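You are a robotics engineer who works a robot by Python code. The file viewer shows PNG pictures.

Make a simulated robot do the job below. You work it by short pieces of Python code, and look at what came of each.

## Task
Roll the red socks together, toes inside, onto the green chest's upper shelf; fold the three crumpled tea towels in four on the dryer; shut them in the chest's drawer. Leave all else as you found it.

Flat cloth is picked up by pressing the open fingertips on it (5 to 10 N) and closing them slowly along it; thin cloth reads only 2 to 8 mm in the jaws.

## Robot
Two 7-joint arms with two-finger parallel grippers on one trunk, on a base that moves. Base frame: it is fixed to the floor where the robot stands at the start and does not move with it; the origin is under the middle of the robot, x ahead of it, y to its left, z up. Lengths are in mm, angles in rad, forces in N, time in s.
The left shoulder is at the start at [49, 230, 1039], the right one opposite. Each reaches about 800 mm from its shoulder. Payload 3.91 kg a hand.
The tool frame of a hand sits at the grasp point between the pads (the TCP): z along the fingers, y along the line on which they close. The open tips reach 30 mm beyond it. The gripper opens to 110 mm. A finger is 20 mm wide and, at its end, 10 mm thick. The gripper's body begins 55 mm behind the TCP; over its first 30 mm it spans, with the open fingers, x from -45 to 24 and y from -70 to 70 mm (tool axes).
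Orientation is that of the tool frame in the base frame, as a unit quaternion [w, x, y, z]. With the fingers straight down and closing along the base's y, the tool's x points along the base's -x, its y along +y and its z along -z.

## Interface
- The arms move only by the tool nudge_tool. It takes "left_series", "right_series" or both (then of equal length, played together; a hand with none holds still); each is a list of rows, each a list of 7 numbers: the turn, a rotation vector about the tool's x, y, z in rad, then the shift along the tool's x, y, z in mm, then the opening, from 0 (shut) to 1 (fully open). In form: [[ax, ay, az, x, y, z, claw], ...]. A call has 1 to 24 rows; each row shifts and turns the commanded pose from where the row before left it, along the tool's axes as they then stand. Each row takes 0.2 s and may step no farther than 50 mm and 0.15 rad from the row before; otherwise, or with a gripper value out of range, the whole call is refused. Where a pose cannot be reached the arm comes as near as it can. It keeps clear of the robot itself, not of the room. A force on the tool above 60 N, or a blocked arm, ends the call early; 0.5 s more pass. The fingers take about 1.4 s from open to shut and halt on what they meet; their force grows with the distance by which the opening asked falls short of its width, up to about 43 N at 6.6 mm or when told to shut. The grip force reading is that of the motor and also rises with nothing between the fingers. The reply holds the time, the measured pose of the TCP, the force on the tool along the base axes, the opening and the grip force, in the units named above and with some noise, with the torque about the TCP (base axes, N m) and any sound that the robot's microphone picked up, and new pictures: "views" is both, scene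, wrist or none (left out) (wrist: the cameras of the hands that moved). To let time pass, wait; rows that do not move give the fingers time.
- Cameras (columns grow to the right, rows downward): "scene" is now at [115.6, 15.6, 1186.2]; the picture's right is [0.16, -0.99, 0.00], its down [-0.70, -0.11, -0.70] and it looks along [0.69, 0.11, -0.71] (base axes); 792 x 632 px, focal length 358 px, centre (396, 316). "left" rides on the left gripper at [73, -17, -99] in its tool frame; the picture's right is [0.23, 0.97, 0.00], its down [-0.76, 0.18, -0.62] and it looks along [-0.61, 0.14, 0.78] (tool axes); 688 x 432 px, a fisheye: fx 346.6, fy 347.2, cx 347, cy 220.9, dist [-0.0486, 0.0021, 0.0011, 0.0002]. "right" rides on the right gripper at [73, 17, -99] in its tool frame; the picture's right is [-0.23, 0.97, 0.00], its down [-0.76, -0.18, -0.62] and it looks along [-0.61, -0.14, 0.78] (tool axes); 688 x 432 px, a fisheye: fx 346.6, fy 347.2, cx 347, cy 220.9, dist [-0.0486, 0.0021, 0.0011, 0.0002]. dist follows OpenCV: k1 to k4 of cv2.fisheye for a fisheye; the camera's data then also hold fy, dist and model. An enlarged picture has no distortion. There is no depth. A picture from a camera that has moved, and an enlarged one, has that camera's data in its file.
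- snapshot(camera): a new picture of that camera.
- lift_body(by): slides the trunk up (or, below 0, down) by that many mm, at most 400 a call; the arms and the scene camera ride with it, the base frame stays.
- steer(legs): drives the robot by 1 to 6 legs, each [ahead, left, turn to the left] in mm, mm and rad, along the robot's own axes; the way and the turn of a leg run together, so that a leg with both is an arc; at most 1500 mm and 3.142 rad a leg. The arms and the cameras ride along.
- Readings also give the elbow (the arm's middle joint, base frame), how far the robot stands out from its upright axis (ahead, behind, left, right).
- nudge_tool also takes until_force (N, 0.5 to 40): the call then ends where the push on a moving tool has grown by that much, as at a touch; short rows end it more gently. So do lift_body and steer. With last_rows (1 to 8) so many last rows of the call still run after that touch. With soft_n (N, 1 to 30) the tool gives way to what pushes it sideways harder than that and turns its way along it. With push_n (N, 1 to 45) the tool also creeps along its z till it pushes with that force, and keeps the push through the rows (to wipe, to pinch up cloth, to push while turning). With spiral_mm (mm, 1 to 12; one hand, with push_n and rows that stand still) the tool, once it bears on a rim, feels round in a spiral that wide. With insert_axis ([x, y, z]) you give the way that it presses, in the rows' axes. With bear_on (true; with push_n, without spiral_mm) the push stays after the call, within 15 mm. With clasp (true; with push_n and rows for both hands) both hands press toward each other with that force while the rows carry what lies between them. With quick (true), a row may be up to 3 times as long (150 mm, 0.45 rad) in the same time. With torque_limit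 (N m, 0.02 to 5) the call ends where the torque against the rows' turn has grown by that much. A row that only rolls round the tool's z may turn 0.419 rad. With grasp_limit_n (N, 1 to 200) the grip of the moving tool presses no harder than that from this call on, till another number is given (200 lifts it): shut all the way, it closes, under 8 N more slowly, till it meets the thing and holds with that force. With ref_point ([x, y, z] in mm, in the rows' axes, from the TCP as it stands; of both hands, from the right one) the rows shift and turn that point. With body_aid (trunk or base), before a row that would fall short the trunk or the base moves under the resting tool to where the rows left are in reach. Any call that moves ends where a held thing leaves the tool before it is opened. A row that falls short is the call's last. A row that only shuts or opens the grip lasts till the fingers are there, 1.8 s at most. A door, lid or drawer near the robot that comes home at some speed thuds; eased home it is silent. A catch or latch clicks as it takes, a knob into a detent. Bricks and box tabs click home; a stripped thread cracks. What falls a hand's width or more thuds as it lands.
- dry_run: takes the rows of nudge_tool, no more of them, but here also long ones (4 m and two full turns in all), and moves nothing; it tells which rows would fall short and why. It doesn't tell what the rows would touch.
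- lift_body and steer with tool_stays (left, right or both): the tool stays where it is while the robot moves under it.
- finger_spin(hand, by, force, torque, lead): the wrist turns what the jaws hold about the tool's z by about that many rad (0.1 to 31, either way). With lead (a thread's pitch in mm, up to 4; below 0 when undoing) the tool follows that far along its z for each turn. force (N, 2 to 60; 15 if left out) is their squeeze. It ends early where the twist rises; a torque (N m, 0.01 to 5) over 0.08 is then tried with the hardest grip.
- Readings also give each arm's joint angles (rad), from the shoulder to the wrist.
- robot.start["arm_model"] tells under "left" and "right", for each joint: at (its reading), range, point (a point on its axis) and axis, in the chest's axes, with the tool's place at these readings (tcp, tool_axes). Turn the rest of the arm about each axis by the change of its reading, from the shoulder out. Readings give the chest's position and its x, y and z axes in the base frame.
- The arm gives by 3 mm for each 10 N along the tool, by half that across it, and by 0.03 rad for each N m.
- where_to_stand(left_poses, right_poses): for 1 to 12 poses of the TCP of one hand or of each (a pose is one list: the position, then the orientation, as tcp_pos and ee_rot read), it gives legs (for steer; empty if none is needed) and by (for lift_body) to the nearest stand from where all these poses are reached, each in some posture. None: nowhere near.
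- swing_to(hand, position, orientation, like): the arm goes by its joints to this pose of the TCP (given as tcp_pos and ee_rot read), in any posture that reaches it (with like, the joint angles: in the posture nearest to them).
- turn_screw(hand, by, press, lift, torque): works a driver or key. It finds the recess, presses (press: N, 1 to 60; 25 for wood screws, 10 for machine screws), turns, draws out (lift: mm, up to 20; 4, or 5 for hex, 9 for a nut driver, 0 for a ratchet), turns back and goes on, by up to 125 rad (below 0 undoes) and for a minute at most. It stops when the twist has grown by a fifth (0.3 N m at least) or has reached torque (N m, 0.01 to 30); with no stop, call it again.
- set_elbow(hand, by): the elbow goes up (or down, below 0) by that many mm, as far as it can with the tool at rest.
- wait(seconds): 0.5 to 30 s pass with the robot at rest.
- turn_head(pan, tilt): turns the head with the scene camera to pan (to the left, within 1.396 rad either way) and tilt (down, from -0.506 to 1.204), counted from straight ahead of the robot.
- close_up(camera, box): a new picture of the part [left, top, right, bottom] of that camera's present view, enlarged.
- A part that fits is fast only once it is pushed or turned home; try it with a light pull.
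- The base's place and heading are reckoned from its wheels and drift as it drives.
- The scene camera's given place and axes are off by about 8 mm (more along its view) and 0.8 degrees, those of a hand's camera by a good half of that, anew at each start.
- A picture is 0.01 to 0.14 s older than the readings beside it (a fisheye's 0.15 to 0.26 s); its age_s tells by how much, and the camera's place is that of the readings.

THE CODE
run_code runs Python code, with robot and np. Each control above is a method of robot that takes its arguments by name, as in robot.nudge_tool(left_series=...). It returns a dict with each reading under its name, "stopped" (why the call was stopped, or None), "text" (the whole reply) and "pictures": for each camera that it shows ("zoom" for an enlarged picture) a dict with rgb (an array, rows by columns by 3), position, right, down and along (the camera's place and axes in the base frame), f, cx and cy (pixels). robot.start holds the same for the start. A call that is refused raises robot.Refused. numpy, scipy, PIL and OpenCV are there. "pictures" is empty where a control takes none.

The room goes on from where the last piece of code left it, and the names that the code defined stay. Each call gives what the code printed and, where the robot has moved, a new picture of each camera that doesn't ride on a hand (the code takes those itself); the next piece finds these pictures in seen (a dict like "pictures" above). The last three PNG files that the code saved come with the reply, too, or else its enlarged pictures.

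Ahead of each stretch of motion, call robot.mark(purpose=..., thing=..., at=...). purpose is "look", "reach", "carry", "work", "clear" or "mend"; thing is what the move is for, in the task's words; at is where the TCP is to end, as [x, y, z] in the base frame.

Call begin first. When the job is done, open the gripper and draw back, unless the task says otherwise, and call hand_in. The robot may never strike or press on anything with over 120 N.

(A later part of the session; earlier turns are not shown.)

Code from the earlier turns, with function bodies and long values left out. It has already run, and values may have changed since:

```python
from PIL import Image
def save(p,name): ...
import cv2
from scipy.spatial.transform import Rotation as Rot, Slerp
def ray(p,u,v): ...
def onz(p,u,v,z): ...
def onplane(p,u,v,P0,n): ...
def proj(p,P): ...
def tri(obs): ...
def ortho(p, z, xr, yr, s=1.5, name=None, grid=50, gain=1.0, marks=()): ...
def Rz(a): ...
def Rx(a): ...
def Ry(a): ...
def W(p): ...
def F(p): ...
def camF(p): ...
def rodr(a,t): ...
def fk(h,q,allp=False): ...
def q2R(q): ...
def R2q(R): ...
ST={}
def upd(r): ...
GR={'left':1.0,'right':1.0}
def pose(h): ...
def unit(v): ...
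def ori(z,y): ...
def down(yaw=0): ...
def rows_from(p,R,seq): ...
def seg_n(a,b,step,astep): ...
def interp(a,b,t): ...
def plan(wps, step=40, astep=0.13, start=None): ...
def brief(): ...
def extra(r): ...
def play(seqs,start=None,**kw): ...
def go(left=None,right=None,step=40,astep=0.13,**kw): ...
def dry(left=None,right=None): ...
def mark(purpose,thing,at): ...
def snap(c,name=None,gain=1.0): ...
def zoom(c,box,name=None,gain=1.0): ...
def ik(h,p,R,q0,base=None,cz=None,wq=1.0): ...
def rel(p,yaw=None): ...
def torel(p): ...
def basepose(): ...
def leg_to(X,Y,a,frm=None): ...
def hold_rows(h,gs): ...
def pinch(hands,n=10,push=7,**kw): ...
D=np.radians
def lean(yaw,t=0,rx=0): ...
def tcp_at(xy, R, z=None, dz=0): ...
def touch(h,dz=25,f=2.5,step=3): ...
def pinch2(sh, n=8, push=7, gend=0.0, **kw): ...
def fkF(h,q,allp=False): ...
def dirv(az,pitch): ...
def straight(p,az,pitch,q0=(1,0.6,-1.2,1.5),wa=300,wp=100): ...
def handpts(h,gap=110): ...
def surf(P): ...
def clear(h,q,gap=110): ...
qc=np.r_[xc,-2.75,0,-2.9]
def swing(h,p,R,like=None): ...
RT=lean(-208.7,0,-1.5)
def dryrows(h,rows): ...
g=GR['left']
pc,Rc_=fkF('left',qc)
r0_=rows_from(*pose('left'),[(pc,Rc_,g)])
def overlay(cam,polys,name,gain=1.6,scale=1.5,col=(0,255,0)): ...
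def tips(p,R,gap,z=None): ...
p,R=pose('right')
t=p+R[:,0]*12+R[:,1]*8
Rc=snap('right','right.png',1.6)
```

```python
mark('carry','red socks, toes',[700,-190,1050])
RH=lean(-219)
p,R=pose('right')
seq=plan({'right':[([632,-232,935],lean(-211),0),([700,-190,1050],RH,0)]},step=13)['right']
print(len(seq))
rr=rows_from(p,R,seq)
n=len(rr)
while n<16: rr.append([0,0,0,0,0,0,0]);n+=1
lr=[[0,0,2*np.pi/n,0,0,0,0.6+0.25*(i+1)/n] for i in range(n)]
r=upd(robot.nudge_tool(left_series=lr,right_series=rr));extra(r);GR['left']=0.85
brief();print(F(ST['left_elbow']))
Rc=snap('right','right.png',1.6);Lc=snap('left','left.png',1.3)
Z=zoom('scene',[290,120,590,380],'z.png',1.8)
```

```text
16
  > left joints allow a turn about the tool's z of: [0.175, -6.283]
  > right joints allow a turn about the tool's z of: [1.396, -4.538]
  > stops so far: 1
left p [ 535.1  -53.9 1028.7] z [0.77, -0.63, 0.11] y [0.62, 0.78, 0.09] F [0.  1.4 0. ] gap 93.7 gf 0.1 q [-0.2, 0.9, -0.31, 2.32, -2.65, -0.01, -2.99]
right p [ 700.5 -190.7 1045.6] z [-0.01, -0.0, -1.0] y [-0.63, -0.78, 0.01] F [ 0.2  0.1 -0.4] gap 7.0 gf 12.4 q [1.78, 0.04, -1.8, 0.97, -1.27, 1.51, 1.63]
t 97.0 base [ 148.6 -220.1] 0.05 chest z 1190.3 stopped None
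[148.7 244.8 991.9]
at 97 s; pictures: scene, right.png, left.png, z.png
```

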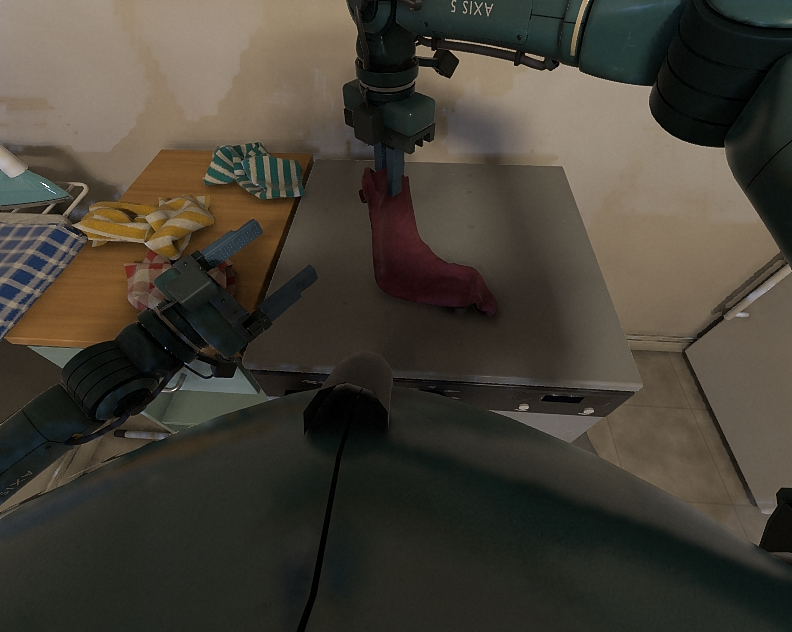

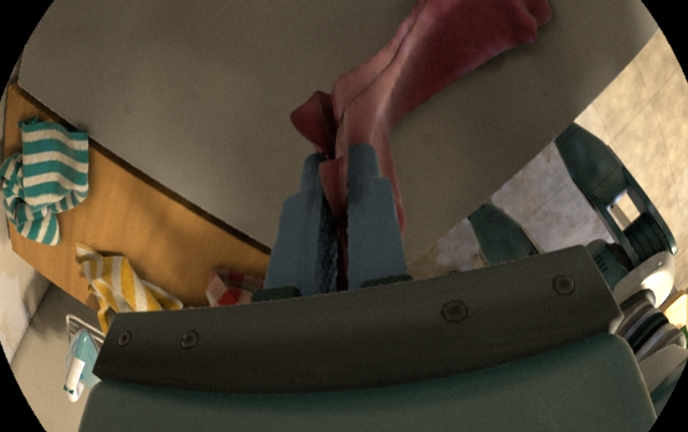

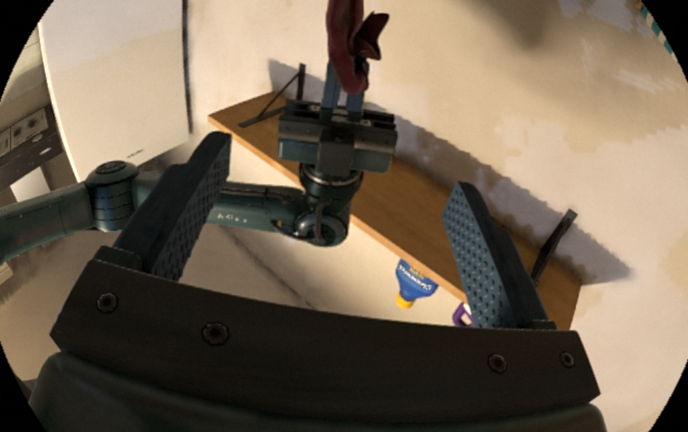

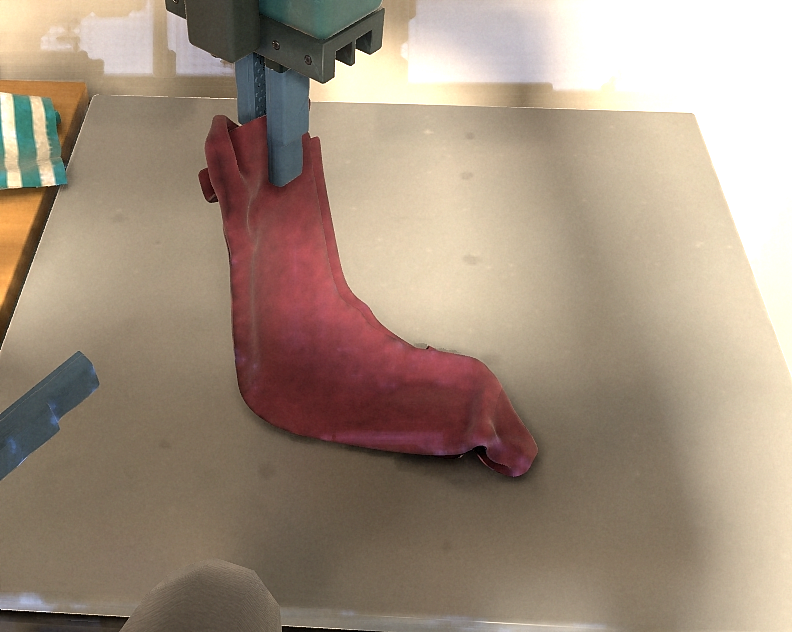

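```python
pr,Rr=pose('right');pl,Rl=pose('left')
pr2=pr+[0,0,12]
Lw=[]
for t,pp in((0.5,None),(1.0,None)):
    pt=pl+(np.array([683.7,-177.5,1007])-pl)*t
    x,a,ang,E=straight(pt,-39,9,wa=3000,wp=10);print(a,ang,E)
    Lw.append((pt,ori(dirv(*ang),[0.63,0.78,0.04 if t<1 else 0.0]),0.85))
Rw=[(pr+[0,0,12],Rr,0),(pr2,Rr,0)]
d=dry(left=Lw,right=Rw)
```

```text
[ 609.4 -115.7 1017.8] [-39.   11.9] [227.1 179.6 933.2]
[ 683.7 -177.5 1007. ] [-39.   11.9] [301.9 118.6 922.8]
every row is in reach
at 97 s; pictures: scene
```

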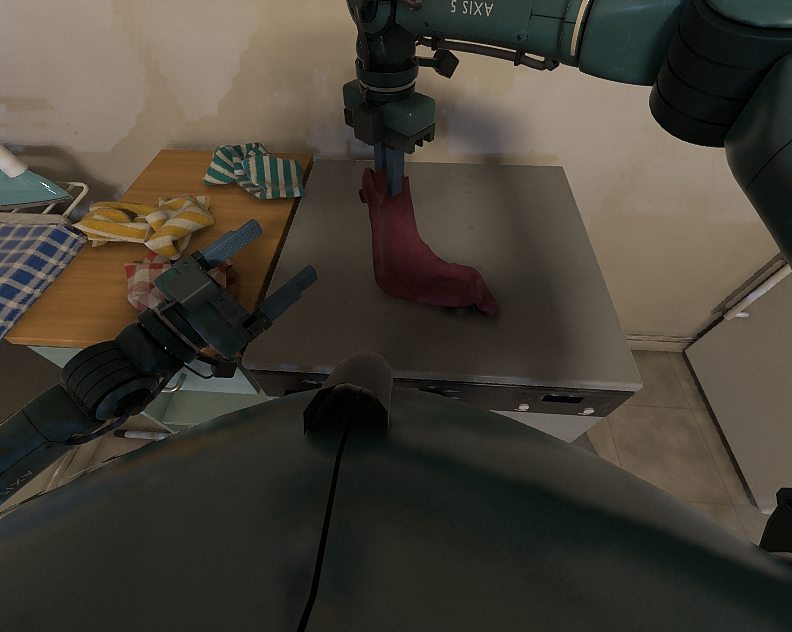

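```python
mark('reach','red socks, toes',Lw[-1][0])
go(left=Lw,right=Rw,step=20,astep=0.1);brief();print(F(ST['left_elbow']))
Rc=snap('right','right.png',1.6);Lc=snap('left','left.png',1.6)
Z=zoom('scene',[290,120,530,340],'z.png',1.8)
```

```text
> left joints allow a turn about the tool's z of: [0.0, -6.283]
  > right joints allow a turn about the tool's z of: [1.396, -4.538]
  > stops so far: 1
left p [ 683.3 -178.6 1006.7] z [0.76, -0.61, 0.2] y [0.63, 0.78, -0.0] F [-0.6  1.7 -0.5] gap 93.7 gf 0.1 q [0.38, 0.37, -0.71, 1.74, -2.71, 0.0, -3.03]
right p [ 700.1 -190.7 1057.5] z [-0.0, -0.0, -1.0] y [-0.63, -0.78, 0.01] F [ 0.1  0.  -0.2] gap 7.0 gf 12.6 q [1.8, 0.04, -1.8, 0.96, -1.26, 1.53, 1.63]
t 99.5 base [ 148.6 -220.1] 0.05 chest z 1190.3 stopped None
[301.2 117.  924.1]
at 99 s; pictures: scene, right.png, left.png, z.png
```

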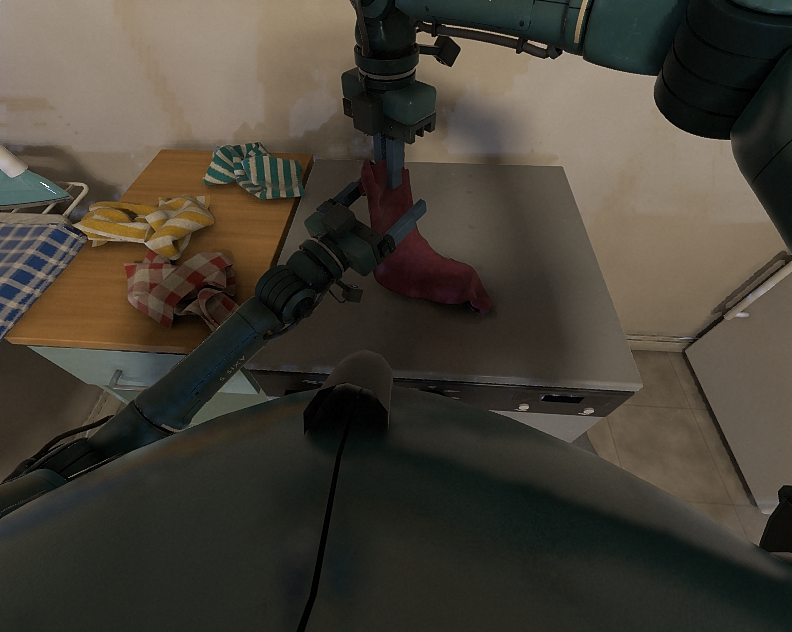

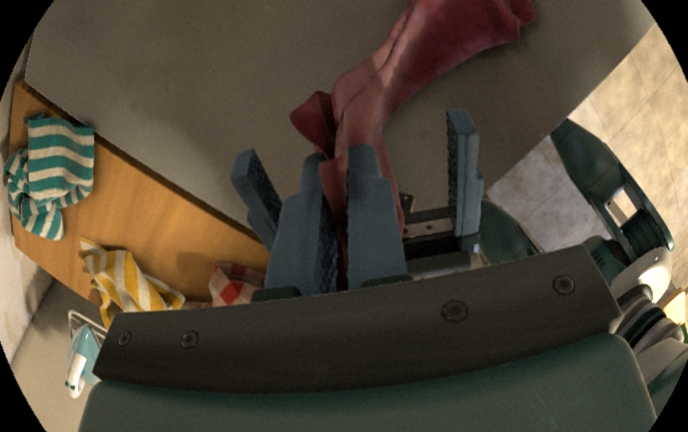

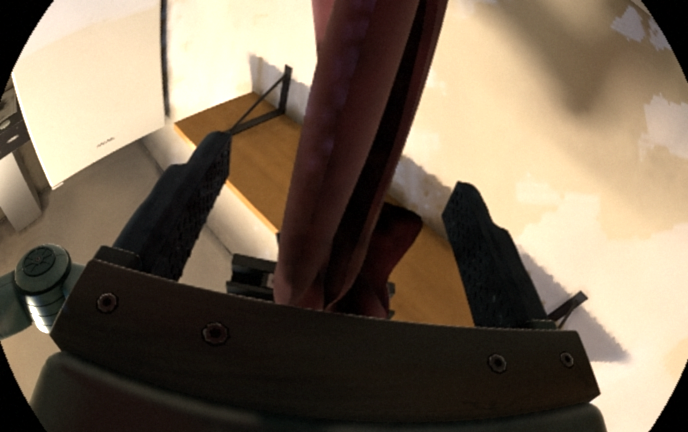

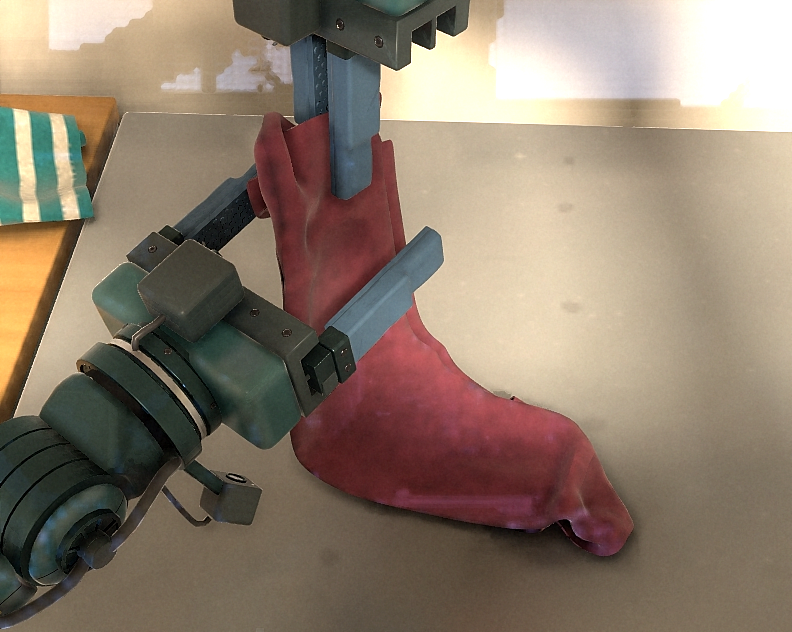

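```python
r=upd(robot.nudge_tool(left_series=hold_rows('left',[0.5,0.2,0,0])));extra(r);GR['left']=0;brief()
Z=zoom('scene',[290,120,530,340],'z.png',1.8)
```

```text
> left joints allow a turn about the tool's z of: [0.0, -6.283]
  > stops so far: 1
left p [ 684.4 -176.6 1006.2] z [0.76, -0.61, 0.2] y [0.63, 0.78, -0.0] F [ 1.9  3.5 -0.1] gap 5.2 gf 42.7 q [0.38, 0.38, -0.7, 1.73, -2.71, 0.0, -3.03]
right p [ 700.  -191.2 1057.7] z [-0.01, -0.0, -1.0] y [-0.63, -0.78, 0.01] F [-1.7 -2.1  0.2] gap 7.0 gf 13.3 q [1.8, 0.04, -1.8, 0.96, -1.26, 1.53, 1.63]
t 101.6 base [ 148.6 -220.1] 0.05 chest z 1190.3 stopped None
at 102 s; pictures: scene, z.png
```

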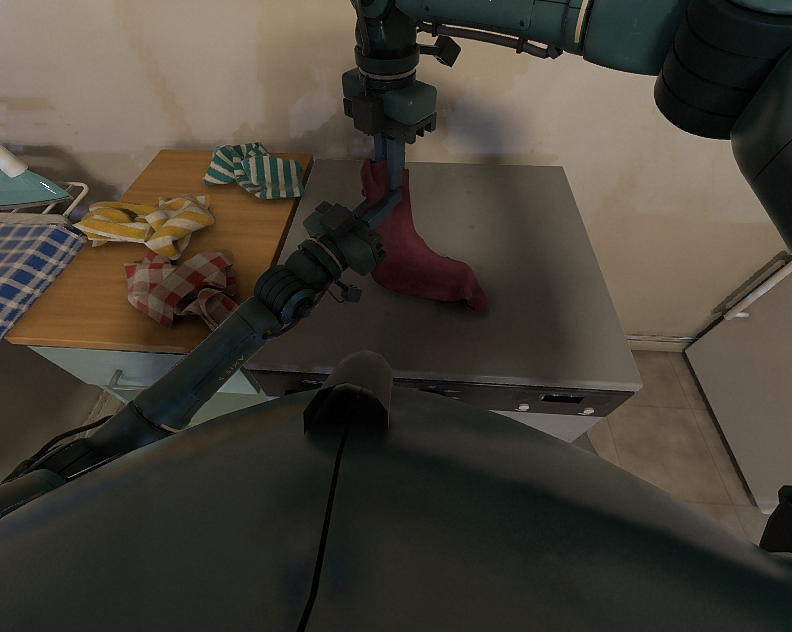

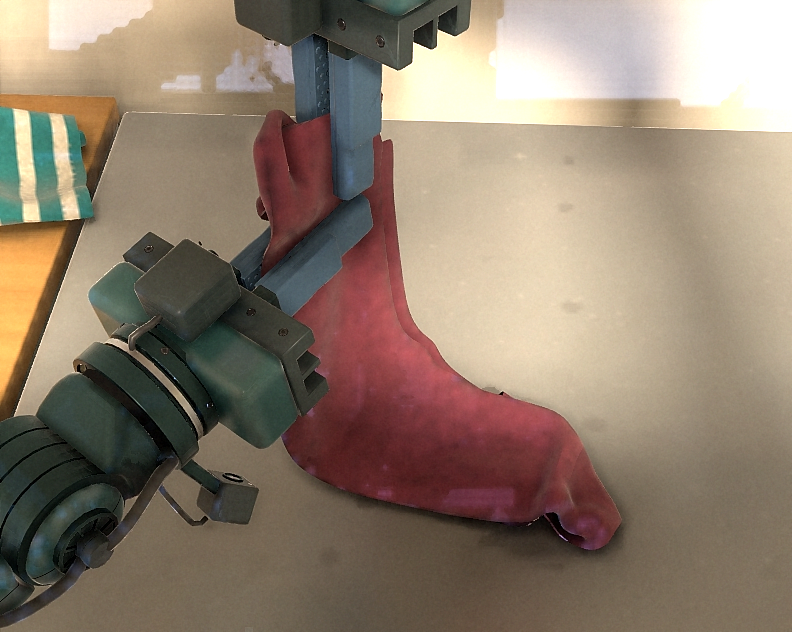

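```python
mark('clear','red socks',[640,-470,1080])
pr,Rr=pose('right')
go(right=[(pr+[0,0,4],Rr,0.15),(pr+[0,0,10],Rr,0.3),(pr+[0,-5,70],Rr,0.4),([690,-290,1130],lean(-180,0),0.6),([640,-470,1080],lean(-75,45),0.9)],step=30,astep=0.14)
mark('work','roll the red socks',pose('left')[0])
def roll(a,n=None,**kw):
    n=n or int(np.ceil(abs(a)/0.25))
    r=upd(robot.nudge_tool(left_series=[[0,0,a/n,0,0,0,0]]*n,**kw));extra(r);return r
roll(-4.2);brief();print(F(ST['left_elbow']))
Lc=snap('left','left.png',1.6)
Z=zoom('scene',[290,120,530,340],'z.png',1.8)
```

```text
> right joints allow a turn about the tool's z of: [4.538, -1.745]
  > stops so far: 1
  > left joints allow a turn about the tool's z of: [4.189, -6.283]
  > stops so far: 1
left p [ 683.  -177.7 1006.2] z [0.76, -0.62, 0.21] y [-0.45, -0.26, 0.86] F [-0.1  1.7 -0.3] gap 4.9 gf 42.9 q [0.38, 0.37, -0.7, 1.73, -0.69, 0.01, -0.85]
right p [ 640.1 -469.6 1079.1] z [-0.18, 0.69, -0.71] y [0.97, 0.25, 0.0] F [ 1.1 -0.3 -0.2] gap 99.8 gf 0.0 q [1.46, 1.05, -1.33, 1.41, -0.87, 1.56, -1.38]
t 111.1 base [ 148.6 -220.1] 0.05 chest z 1190.5 stopped None
[299.  116.4 923.1]
at 111 s; pictures: scene, left.png, z.png
```

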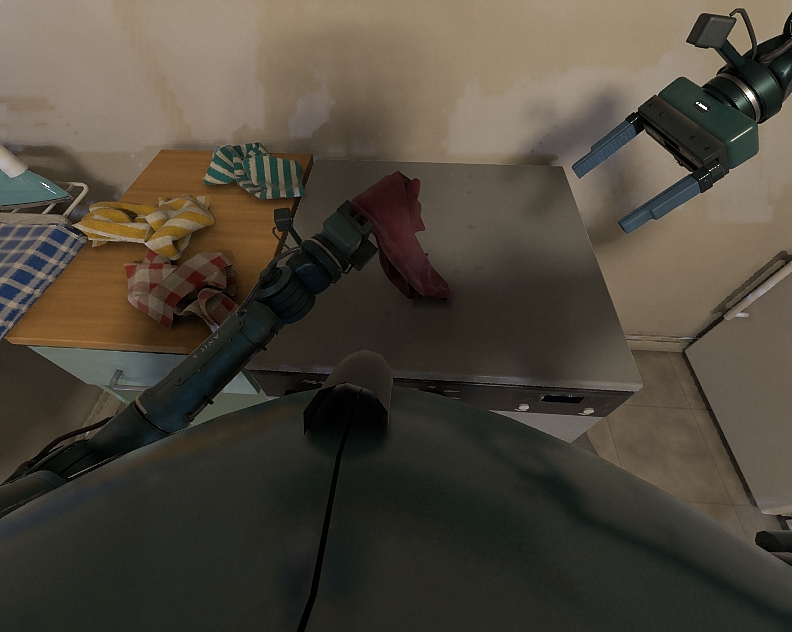

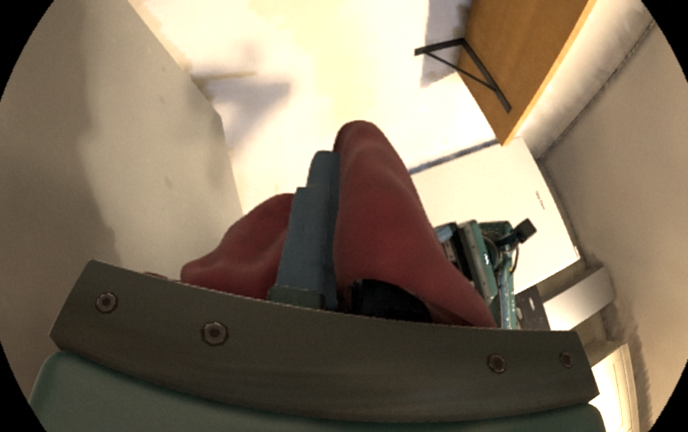

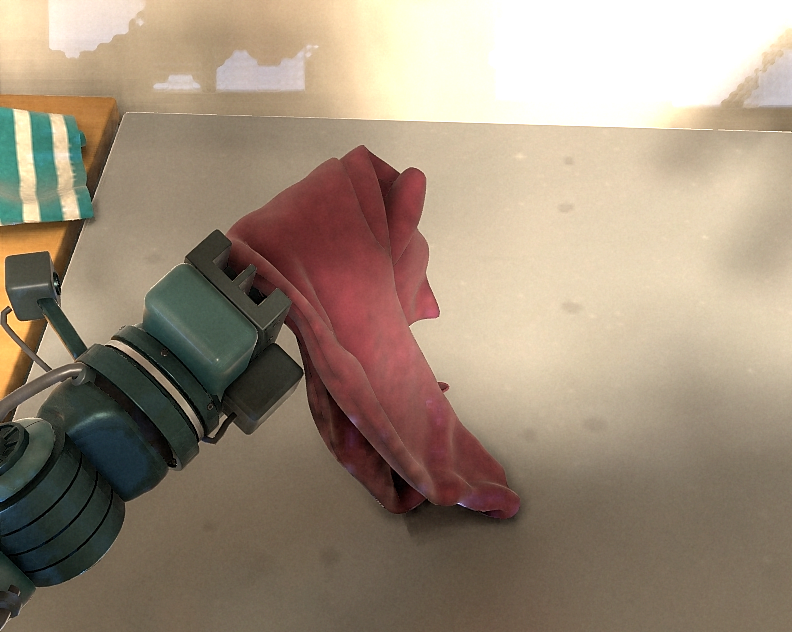

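```python
roll(-2.8);brief()
Lc=snap('left','left.png',1.6)
Z=zoom('scene',[310,140,490,320],'z.png',1.8)
```

```text
> left joints allow a turn about the tool's z of: [6.283, -4.538]
  > stops so far: 1
left p [ 683.  -177.9 1006.3] z [0.76, -0.62, 0.2] y [0.58, 0.49, -0.65] F [-0.   1.6 -0.1] gap 5.2 gf 43.1 q [0.39, 0.39, -0.72, 1.73, 0.7, 0.01, 0.57]
right p [ 640.1 -469.6 1079.1] z [-0.18, 0.69, -0.71] y [0.97, 0.25, 0.0] F [ 1.1 -0.5 -0.2] gap 99.8 gf 0.0 q [1.46, 1.05, -1.33, 1.41, -0.87, 1.56, -1.38]
t 114.1 base [ 148.6 -220.1] 0.05 chest z 1190.6 stopped None
at 115 s; pictures: scene, left.png, z.png
```

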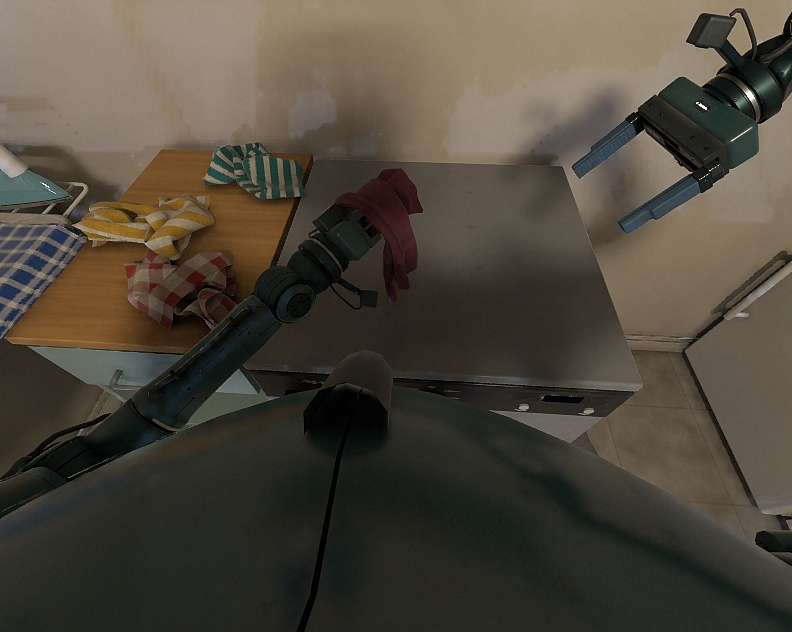

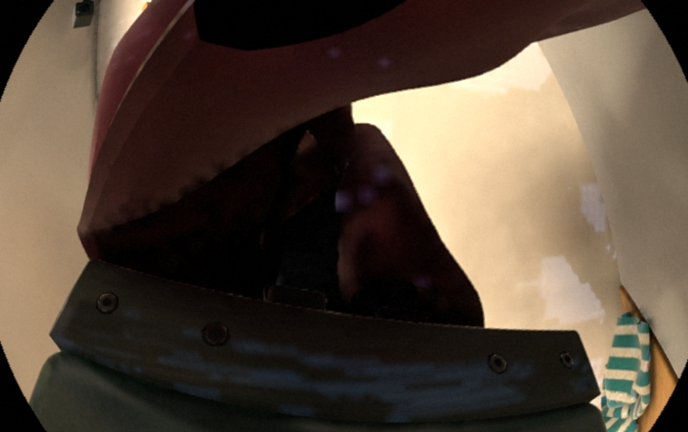

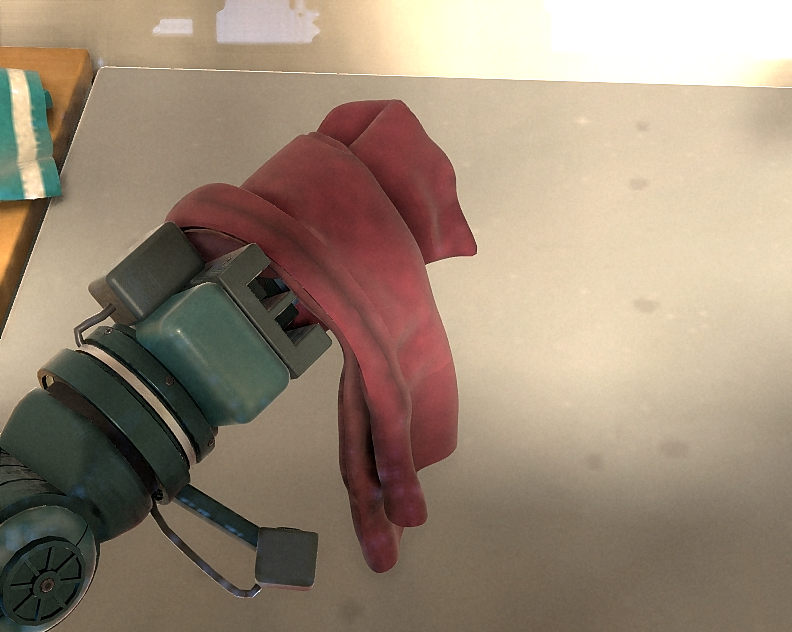

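```python
def carry_axis(R,z):
    a=np.cross(R[:,2],z);s=np.linalg.norm(a)
    return Rot.from_rotvec(a/s*np.arctan2(s,R[:,2]@z)).as_matrix()@R if s>1e-9 else R
pl,Rl=pose('left')
tgt=np.array([630,-215,1015.])
x,a,ang,E=straight(tgt,-63,-14,q0=(1.2,1,-1.5,1.7),wa=100,wp=300);print(x,a,ang,E)
Lw=[];Rk=Rl;xs=np.array(ST['left_joint angles'][:4])
for t in np.linspace(0,1,9)[1:]:
    pt,Rt,pts=fkF('left',np.r_[xs+(x-xs)*t,0,0,0],True)
    pt=pl+(a-pl)*t
    xx,a2,an2,E2=straight(pt,np.degrees(np.arctan2(Rt[1,2],Rt[0,2])),np.degrees(np.arcsin(Rt[2,2])),q0=xs+(x-xs)*t,wa=100,wp=100)
    Rk=carry_axis(Rk,dirv(*an2))@Rz(-0.08)
    Lw.append((a2,Rk,0));print(a2,an2,E2)
d=dry(left=Lw)
if d['text'].startswith('every'):
    mark('work','roll the red socks',Lw[-1][0])
    go(left=Lw,step=20,astep=0.1);brief()
    Lc=snap('left','left.png',2.0);Rc=snap('right','right.png',1.5)
    Z=zoom('scene',[320,150,520,330],'z.png',1.8)
```

```text
[ 1.4  0.7 -1.7  1.9] [ 630.8 -214.3 1014.8] [-65.8 -13.9] [ 418.9  210.7 1137.3]
[ 676.  -182.9 1008.2] [-44.7   8.9] [321.  150.1 947.7]
[ 669.  -187.9 1009.8] [-48.9   6.2] [337.1 171.1 971.2]
[ 662.2 -192.9 1011. ] [-52.7   3.2] [352.7 187.3 996.1]
[ 655.5 -197.6 1011.9] [-56.   0.] [ 367.6  199.3 1022.4]
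[ 648.9 -202.1 1012.7] [-59.   -3.3] [ 381.8  207.5 1049.9]
[ 642.6 -206.4 1013.3] [-61.6  -6.7] [ 395.3  212.1 1078.4]
[ 636.6 -210.4 1014. ] [-63.9 -10.3] [ 407.7  213.1 1107.6]
[ 630.8 -214.3 1014.8] [-65.8 -13.9] [ 418.9  210.7 1137.3]
every row is in reach
  > left joints allow a turn about the tool's z of: [6.283, -3.142]
  > stops so far: 1
left p [ 631.1 -214.  1014.1] z [0.4, -0.89, -0.24] y [0.11, 0.3, -0.95] F [ 1.1  1.  -0.3] gap 5.2 gf 43.3 q [1.43, 0.7, -1.82, 1.85, 1.32, 0.05, 1.39]
right p [ 640.1 -469.6 1079.1] z [-0.18, 0.69, -0.71] y [0.97, 0.25, 0.0] F [ 1.2 -0.3 -0.1] gap 99.8 gf 0.0 q [1.46, 1.05, -1.33, 1.41, -0.87, 1.56, -1.38]
t 121.6 base [ 148.6 -220.1] 0.05 chest z 1190.5 stopped None
at 122 s; pictures: scene, left.png, right.png, z.png
```

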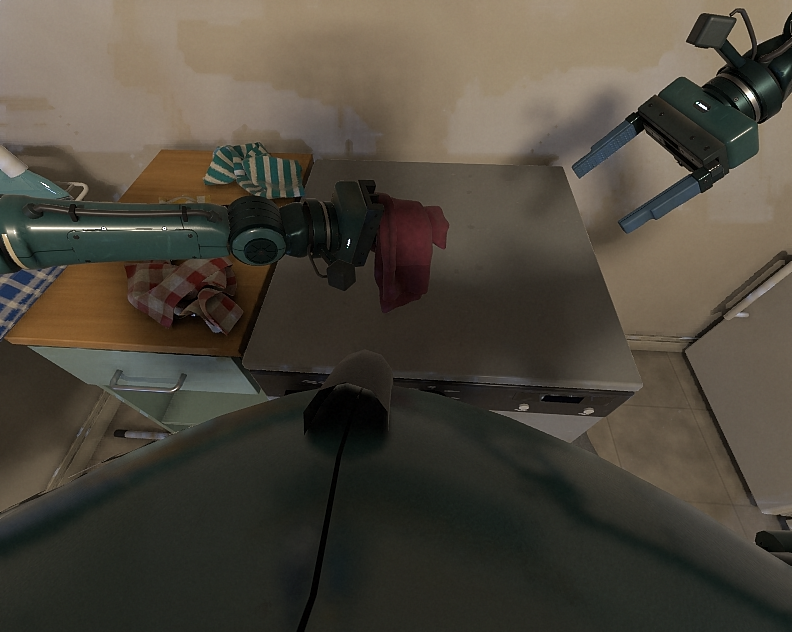

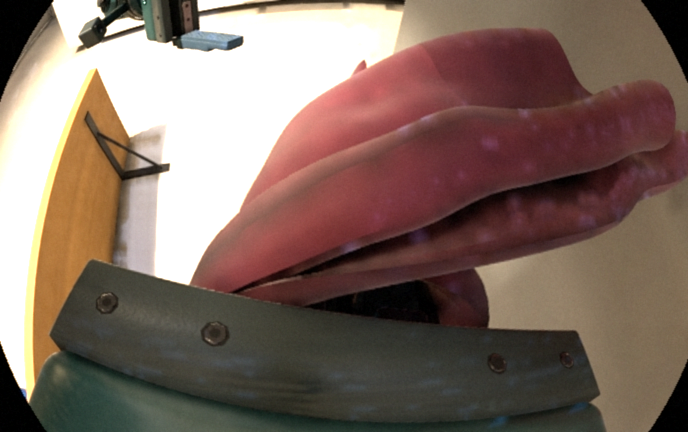

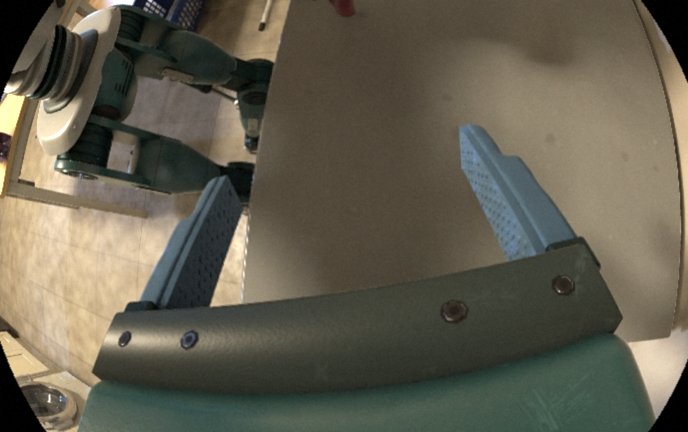

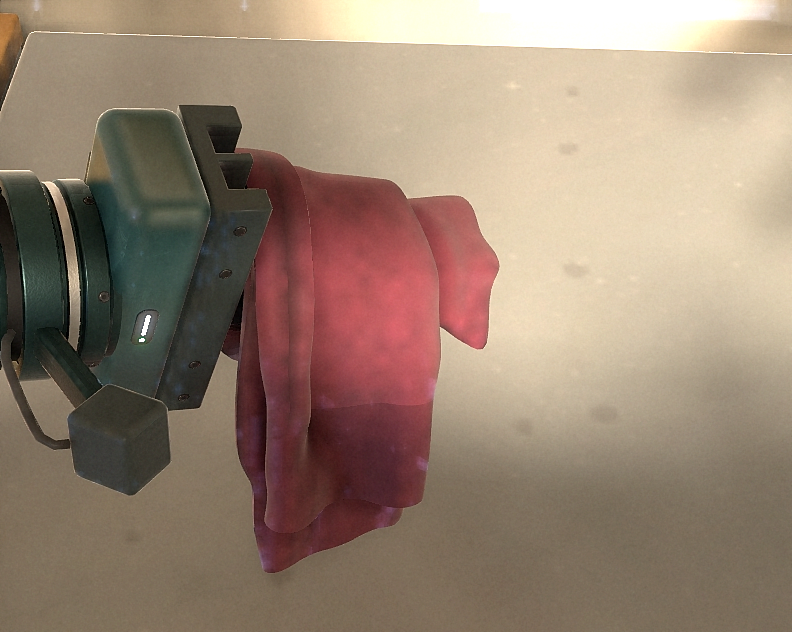

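```python
roll(-2.95);brief()
Lc=snap('left','left.png',2.0)
Z=zoom('scene',[330,160,500,310],'z.png',1.8)
```

```text
> left hand out of reach, approached as far as the arm can: row 8 (row 8: joint 7 at its end (1 is at the shoulder); short by 1.0 mm and 0.14 rad)
  > left joints allow a turn about the tool's z of: [6.283, -1.222]
  > stops so far: 1
left p [ 631.5 -213.  1014.7] z [0.4, -0.88, -0.25] y [-0.9, -0.42, 0.04] F [ 1.   0.8 -0.4] gap 5.2 gf 42.8 q [1.47, 0.69, -1.87, 1.86, 1.55, 0.08, 3.02]
right p [ 640.2 -469.4 1079. ] z [-0.18, 0.69, -0.71] y [0.97, 0.25, 0.0] F [ 1.  -0.2 -0.1] gap 99.8 gf 0.2 q [1.46, 1.05, -1.33, 1.41, -0.87, 1.56, -1.38]
t 124.1 base [ 148.6 -220.1] 0.05 chest z 1190.6 stopped None
at 124 s; pictures: scene, left.png, z.png
```

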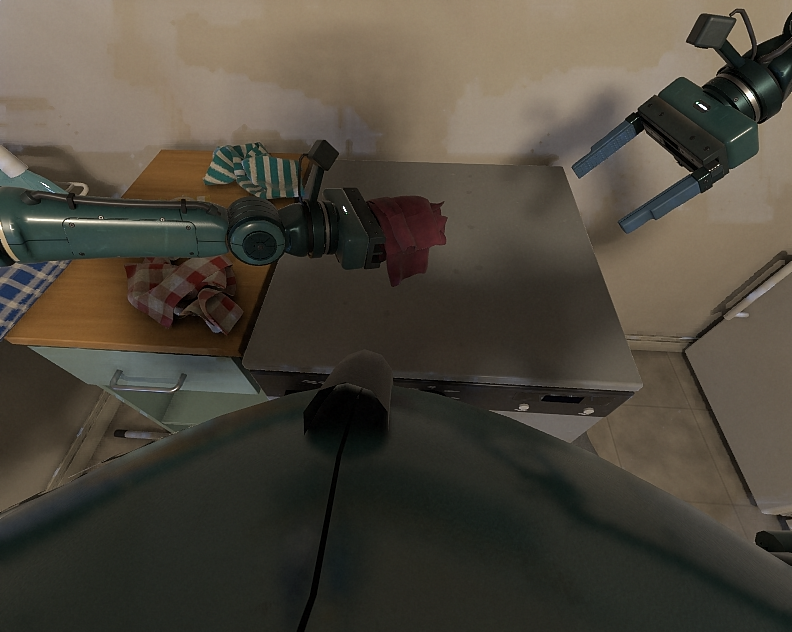

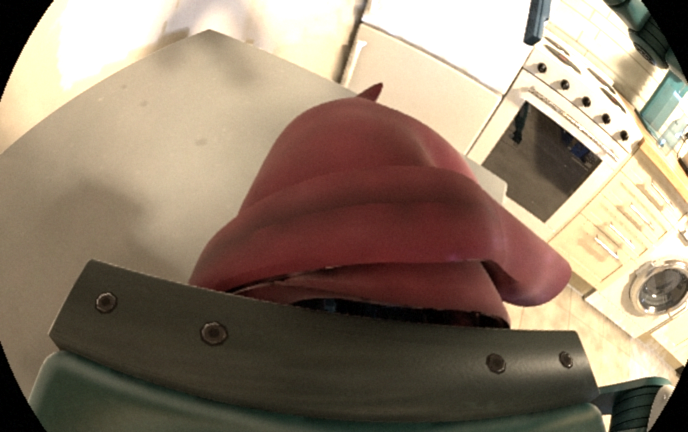

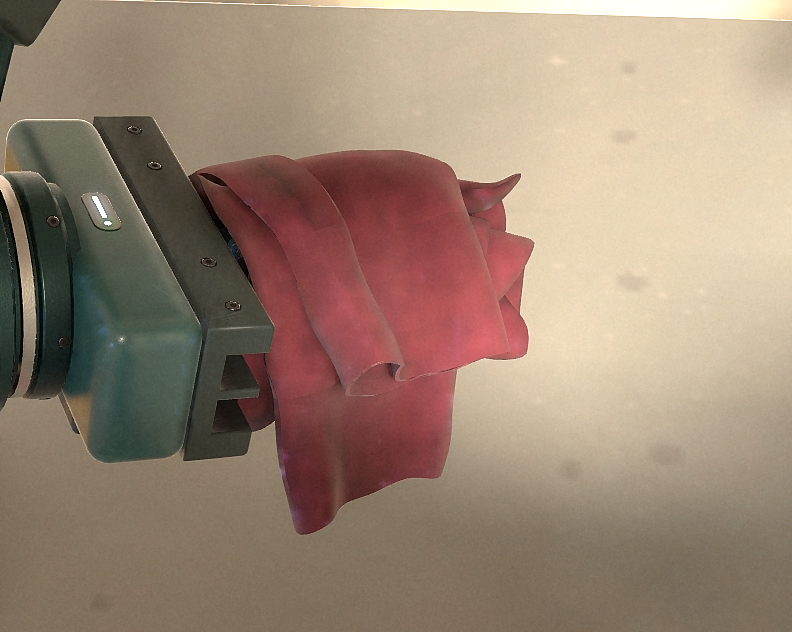

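```python
pl,Rl=pose('left')
def ring(s,r,n=24):
    t=np.linspace(0,2*np.pi,n,endpoint=False)
    return pl+Rl[:,2]*s+r*(np.outer(np.cos(t),Rl[:,0])+np.outer(np.sin(t),Rl[:,1]))
fb=[pl+np.array([[x,y,-55],[x,y,30]])@Rl.T for x in(-10,10) for y in(-12.5,12.5)]
overlay(Z,fb+[ring(30,26),ring(-50,35),ring(60,20),pl+np.array([[-10,-12.5,30],[10,-12.5,30],[10,12.5,30],[-10,12.5,30]])@Rl.T],'z.png',gain=1.8,scale=1)
overlay(Lc,fb+[ring(30,26),ring(-50,35)],'left.png',gain=1.5,scale=1)
```

```text
at 124 s; pictures: z.png, left.png
```

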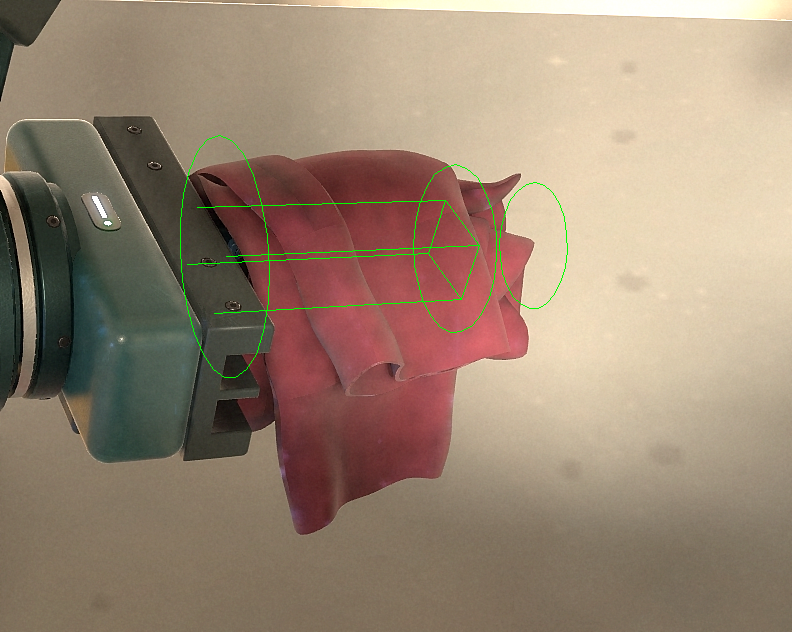

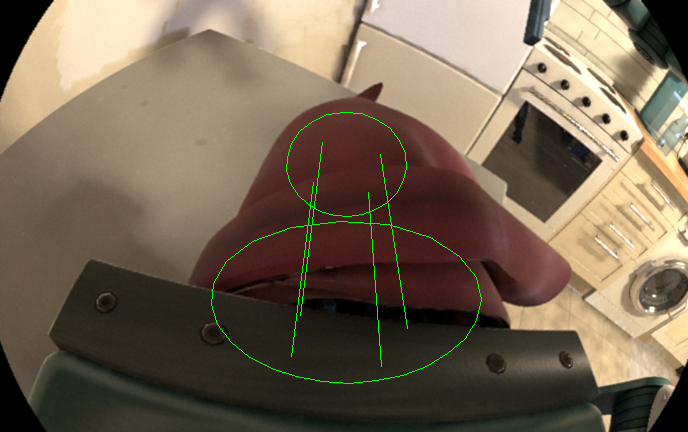

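```python
pl,Rl=pose('left')
av=Rl[:,2];nv=unit(np.cross([0,0,1],av));uv=np.cross(av,nv)
th=D(25);dv=-av*np.cos(th)-uv*np.sin(th);xv=-av*np.sin(th)+uv*np.cos(th)
RG=np.stack([xv,np.cross(dv,xv),dv],1);pg=pl+26*av-30.6*uv
print(pg,dv,RG[:,1])
mark('reach','rolled socks',pg)
w=[(pg-dv*130,RG,1.0),(pg-dv*85,RG,1.0)]
d=dry(right=w+[(pg,RG)])
if d['text'].startswith('every'):
    go(right=w,step=25,astep=0.12);brief()
    Rc=snap('right');
    fb=[pl+np.array([[x,y,-55],[x,y,30]])@Rl.T for x in(-10,10) for y in(-12.5,12.5)]
    Zr=zoom('right',[190,0,490,230])
    overlay(Zr,fb+[pl+np.array([[-10,-12.5,30],[10,-12.5,30],[10,12.5,30],[-10,12.5,30]])@Rl.T]+[pg+np.array([[-10,0,30],[10,0,30],[10,0,-40],[-10,0,-40]])@RG.T],'right.png',1.8,1.2)
```

```text
[ 638.9 -229.1  978.7] [-0.4  0.9 -0.2] [0.9 0.4 0. ]
every row is in reach
  > right joints allow a turn about the tool's z of: [5.236, -1.396]
  > stops so far: 1
left p [ 631.4 -213.2 1015. ] z [0.4, -0.88, -0.24] y [-0.9, -0.42, 0.03] F [ 1.1  1.  -0.4] gap 5.2 gf 43.4 q [1.47, 0.69, -1.87, 1.86, 1.55, 0.08, 3.02]
right p [ 672.8 -304.5  994.6] z [-0.42, 0.89, -0.19] y [0.91, 0.42, -0.0] F [ 0.9 -0.7 -0.4] gap 109.6 gf 0.0 q [1.16, 0.52, -1.27, 0.9, -0.52, 1.57, -1.73]
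t 126.6 base [ 148.6 -220.1] 0.05 chest z 1190.4 stopped None
at 127 s; pictures: scene, right.png
```

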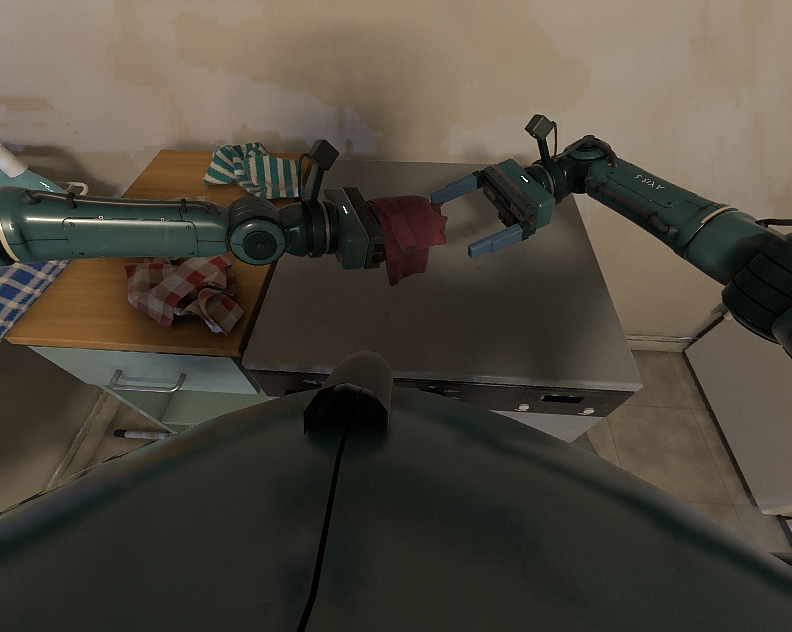

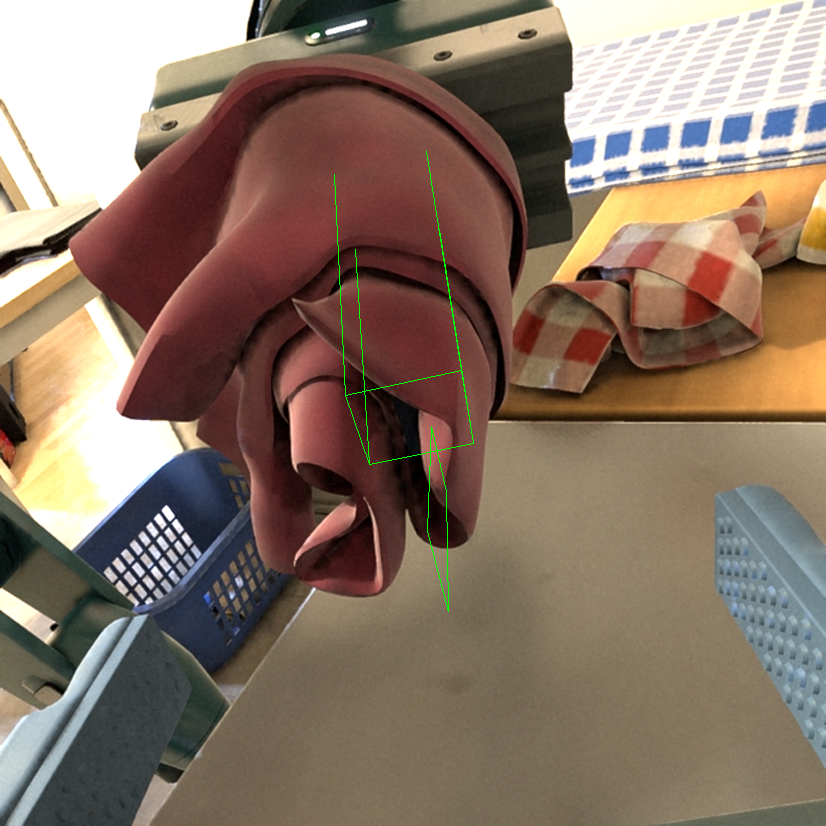

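```python
pg2=pg+uv*2-RG[:,1]*4
go(right=[(pg2,RG,1.0)],step=18)
r=upd(robot.nudge_tool(right_series=hold_rows('right',[0.7,0.45,0.25,0,0]),grasp_limit_n=15));extra(r);GR['right']=0;brief()
Rc=snap('right','right.png',1.8);Lc=snap('left','left.png',1.8)
Z=zoom('scene',[330,160,500,310],'z.png',1.8)
```

```text
> right joints allow a turn about the tool's z of: [5.236, -1.396]
  > stops so far: 1
  > right joints allow a turn about the tool's z of: [5.236, -1.396]
  > stops so far: 1
left p [ 632.7 -212.6 1015.4] z [0.41, -0.88, -0.24] y [-0.9, -0.43, 0.03] F [4.1 3.4 1.2] gap 5.2 gf 43.3 q [1.47, 0.69, -1.87, 1.86, 1.55, 0.08, 3.01]
right p [ 634.7 -231.9  979.7] z [-0.41, 0.89, -0.19] y [0.91, 0.42, 0.0] F [-2.4 -2.8 -0.3] gap 10.7 gf 14.0 q [1.08, 0.5, -1.28, 1.14, -0.57, 1.33, -1.67]
t 136.4 base [ 148.6 -220.1] 0.05 chest z 1190.4 stopped None
at 136 s; pictures: scene, right.png, left.png, z.png
```

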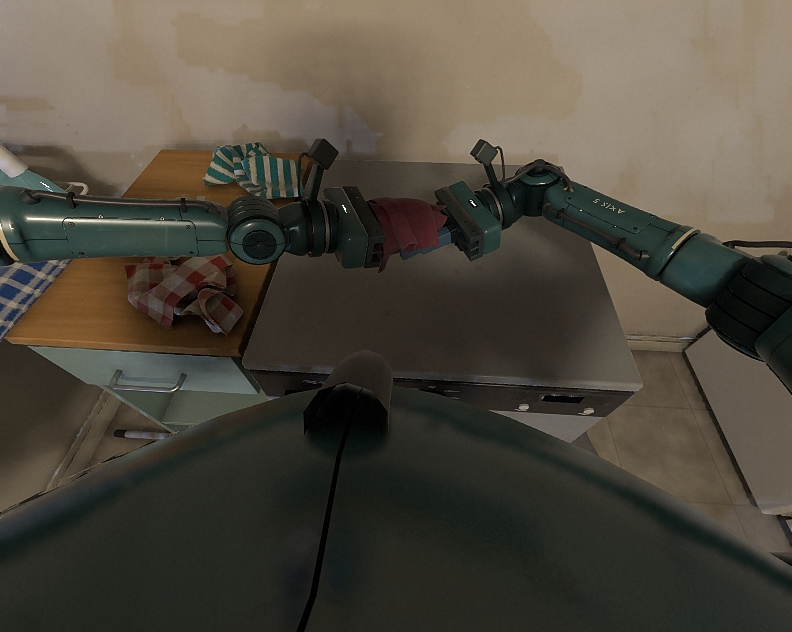

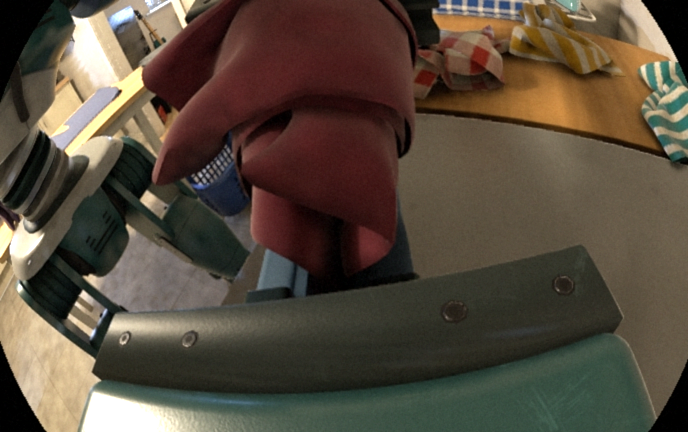

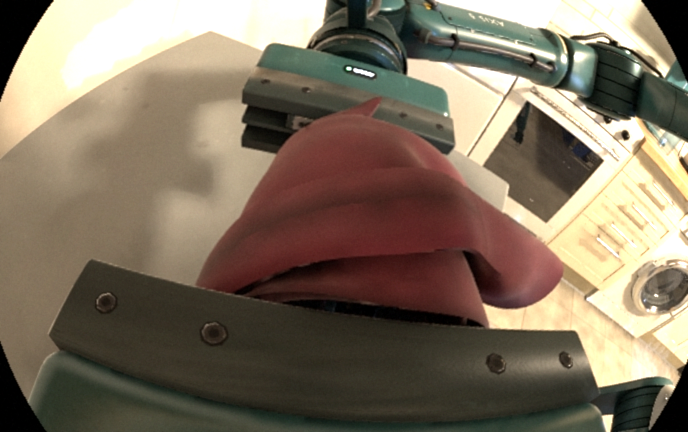

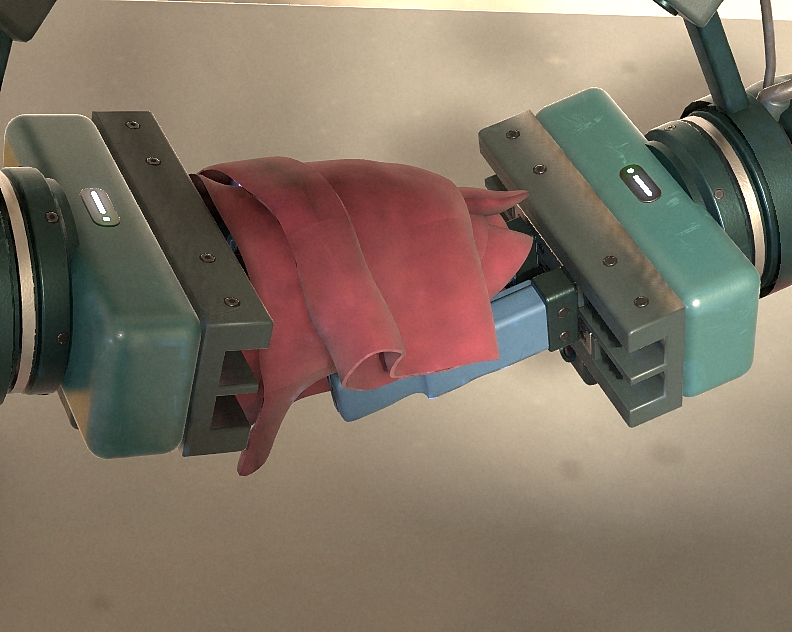

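```python
mark('clear','rolled socks',pose('left')[0]-av*130)
r=upd(robot.nudge_tool(left_series=hold_rows('left',[0.115,0.115])));extra(r);GR['left']=0.115;brief()
r=upd(robot.nudge_tool(left_series=[[0,0,0.01,0,0,-5,0.115]]*7,until_force=10));extra(r);brief()
Lc=snap('left','left.png',1.8)
Z=zoom('scene',[310,160,480,310],'z.png',1.8)
```

```text
> left joints allow a turn about the tool's z of: [6.283, -1.222]
  > stops so far: 1
left p [ 633.  -212.2 1015.9] z [0.41, -0.88, -0.25] y [-0.9, -0.43, 0.03] F [ 2.   1.5 -1.2] gap 11.6 gf 0.0 q [1.48, 0.69, -1.88, 1.86, 1.55, 0.08, 3.02]
right p [ 635.2 -231.4  980.7] z [-0.41, 0.89, -0.19] y [0.91, 0.42, 0.0] F [-0.2 -1.2  0.5] gap 10.1 gf 12.6 q [1.08, 0.5, -1.27, 1.14, -0.57, 1.33, -1.67]
t 138.1 base [ 148.6 -220.1] 0.05 chest z 1190.4 stopped None
  > left joints allow a turn about the tool's z of: [6.283, 0.0]
  > stops so far: 1
left p [ 619.6 -184.  1021.9] z [0.42, -0.87, -0.25] y [-0.9, -0.43, -0.03] F [ 1.9 -1.4 -1. ] gap 12.8 gf 0.0 q [1.66, 0.74, -2.09, 1.94, 1.58, 0.2, 2.99]
right p [ 635.4 -230.6  980.6] z [-0.41, 0.89, -0.19] y [0.91, 0.41, -0.0] F [0.1 1.9 0.2] gap 8.4 gf 12.5 q [1.08, 0.5, -1.28, 1.14, -0.56, 1.32, -1.66]
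t 140.0 base [ 148.6 -220.1] 0.05 chest z 1192.0 stopped None
at 140 s; pictures: scene, left.png, z.png
```

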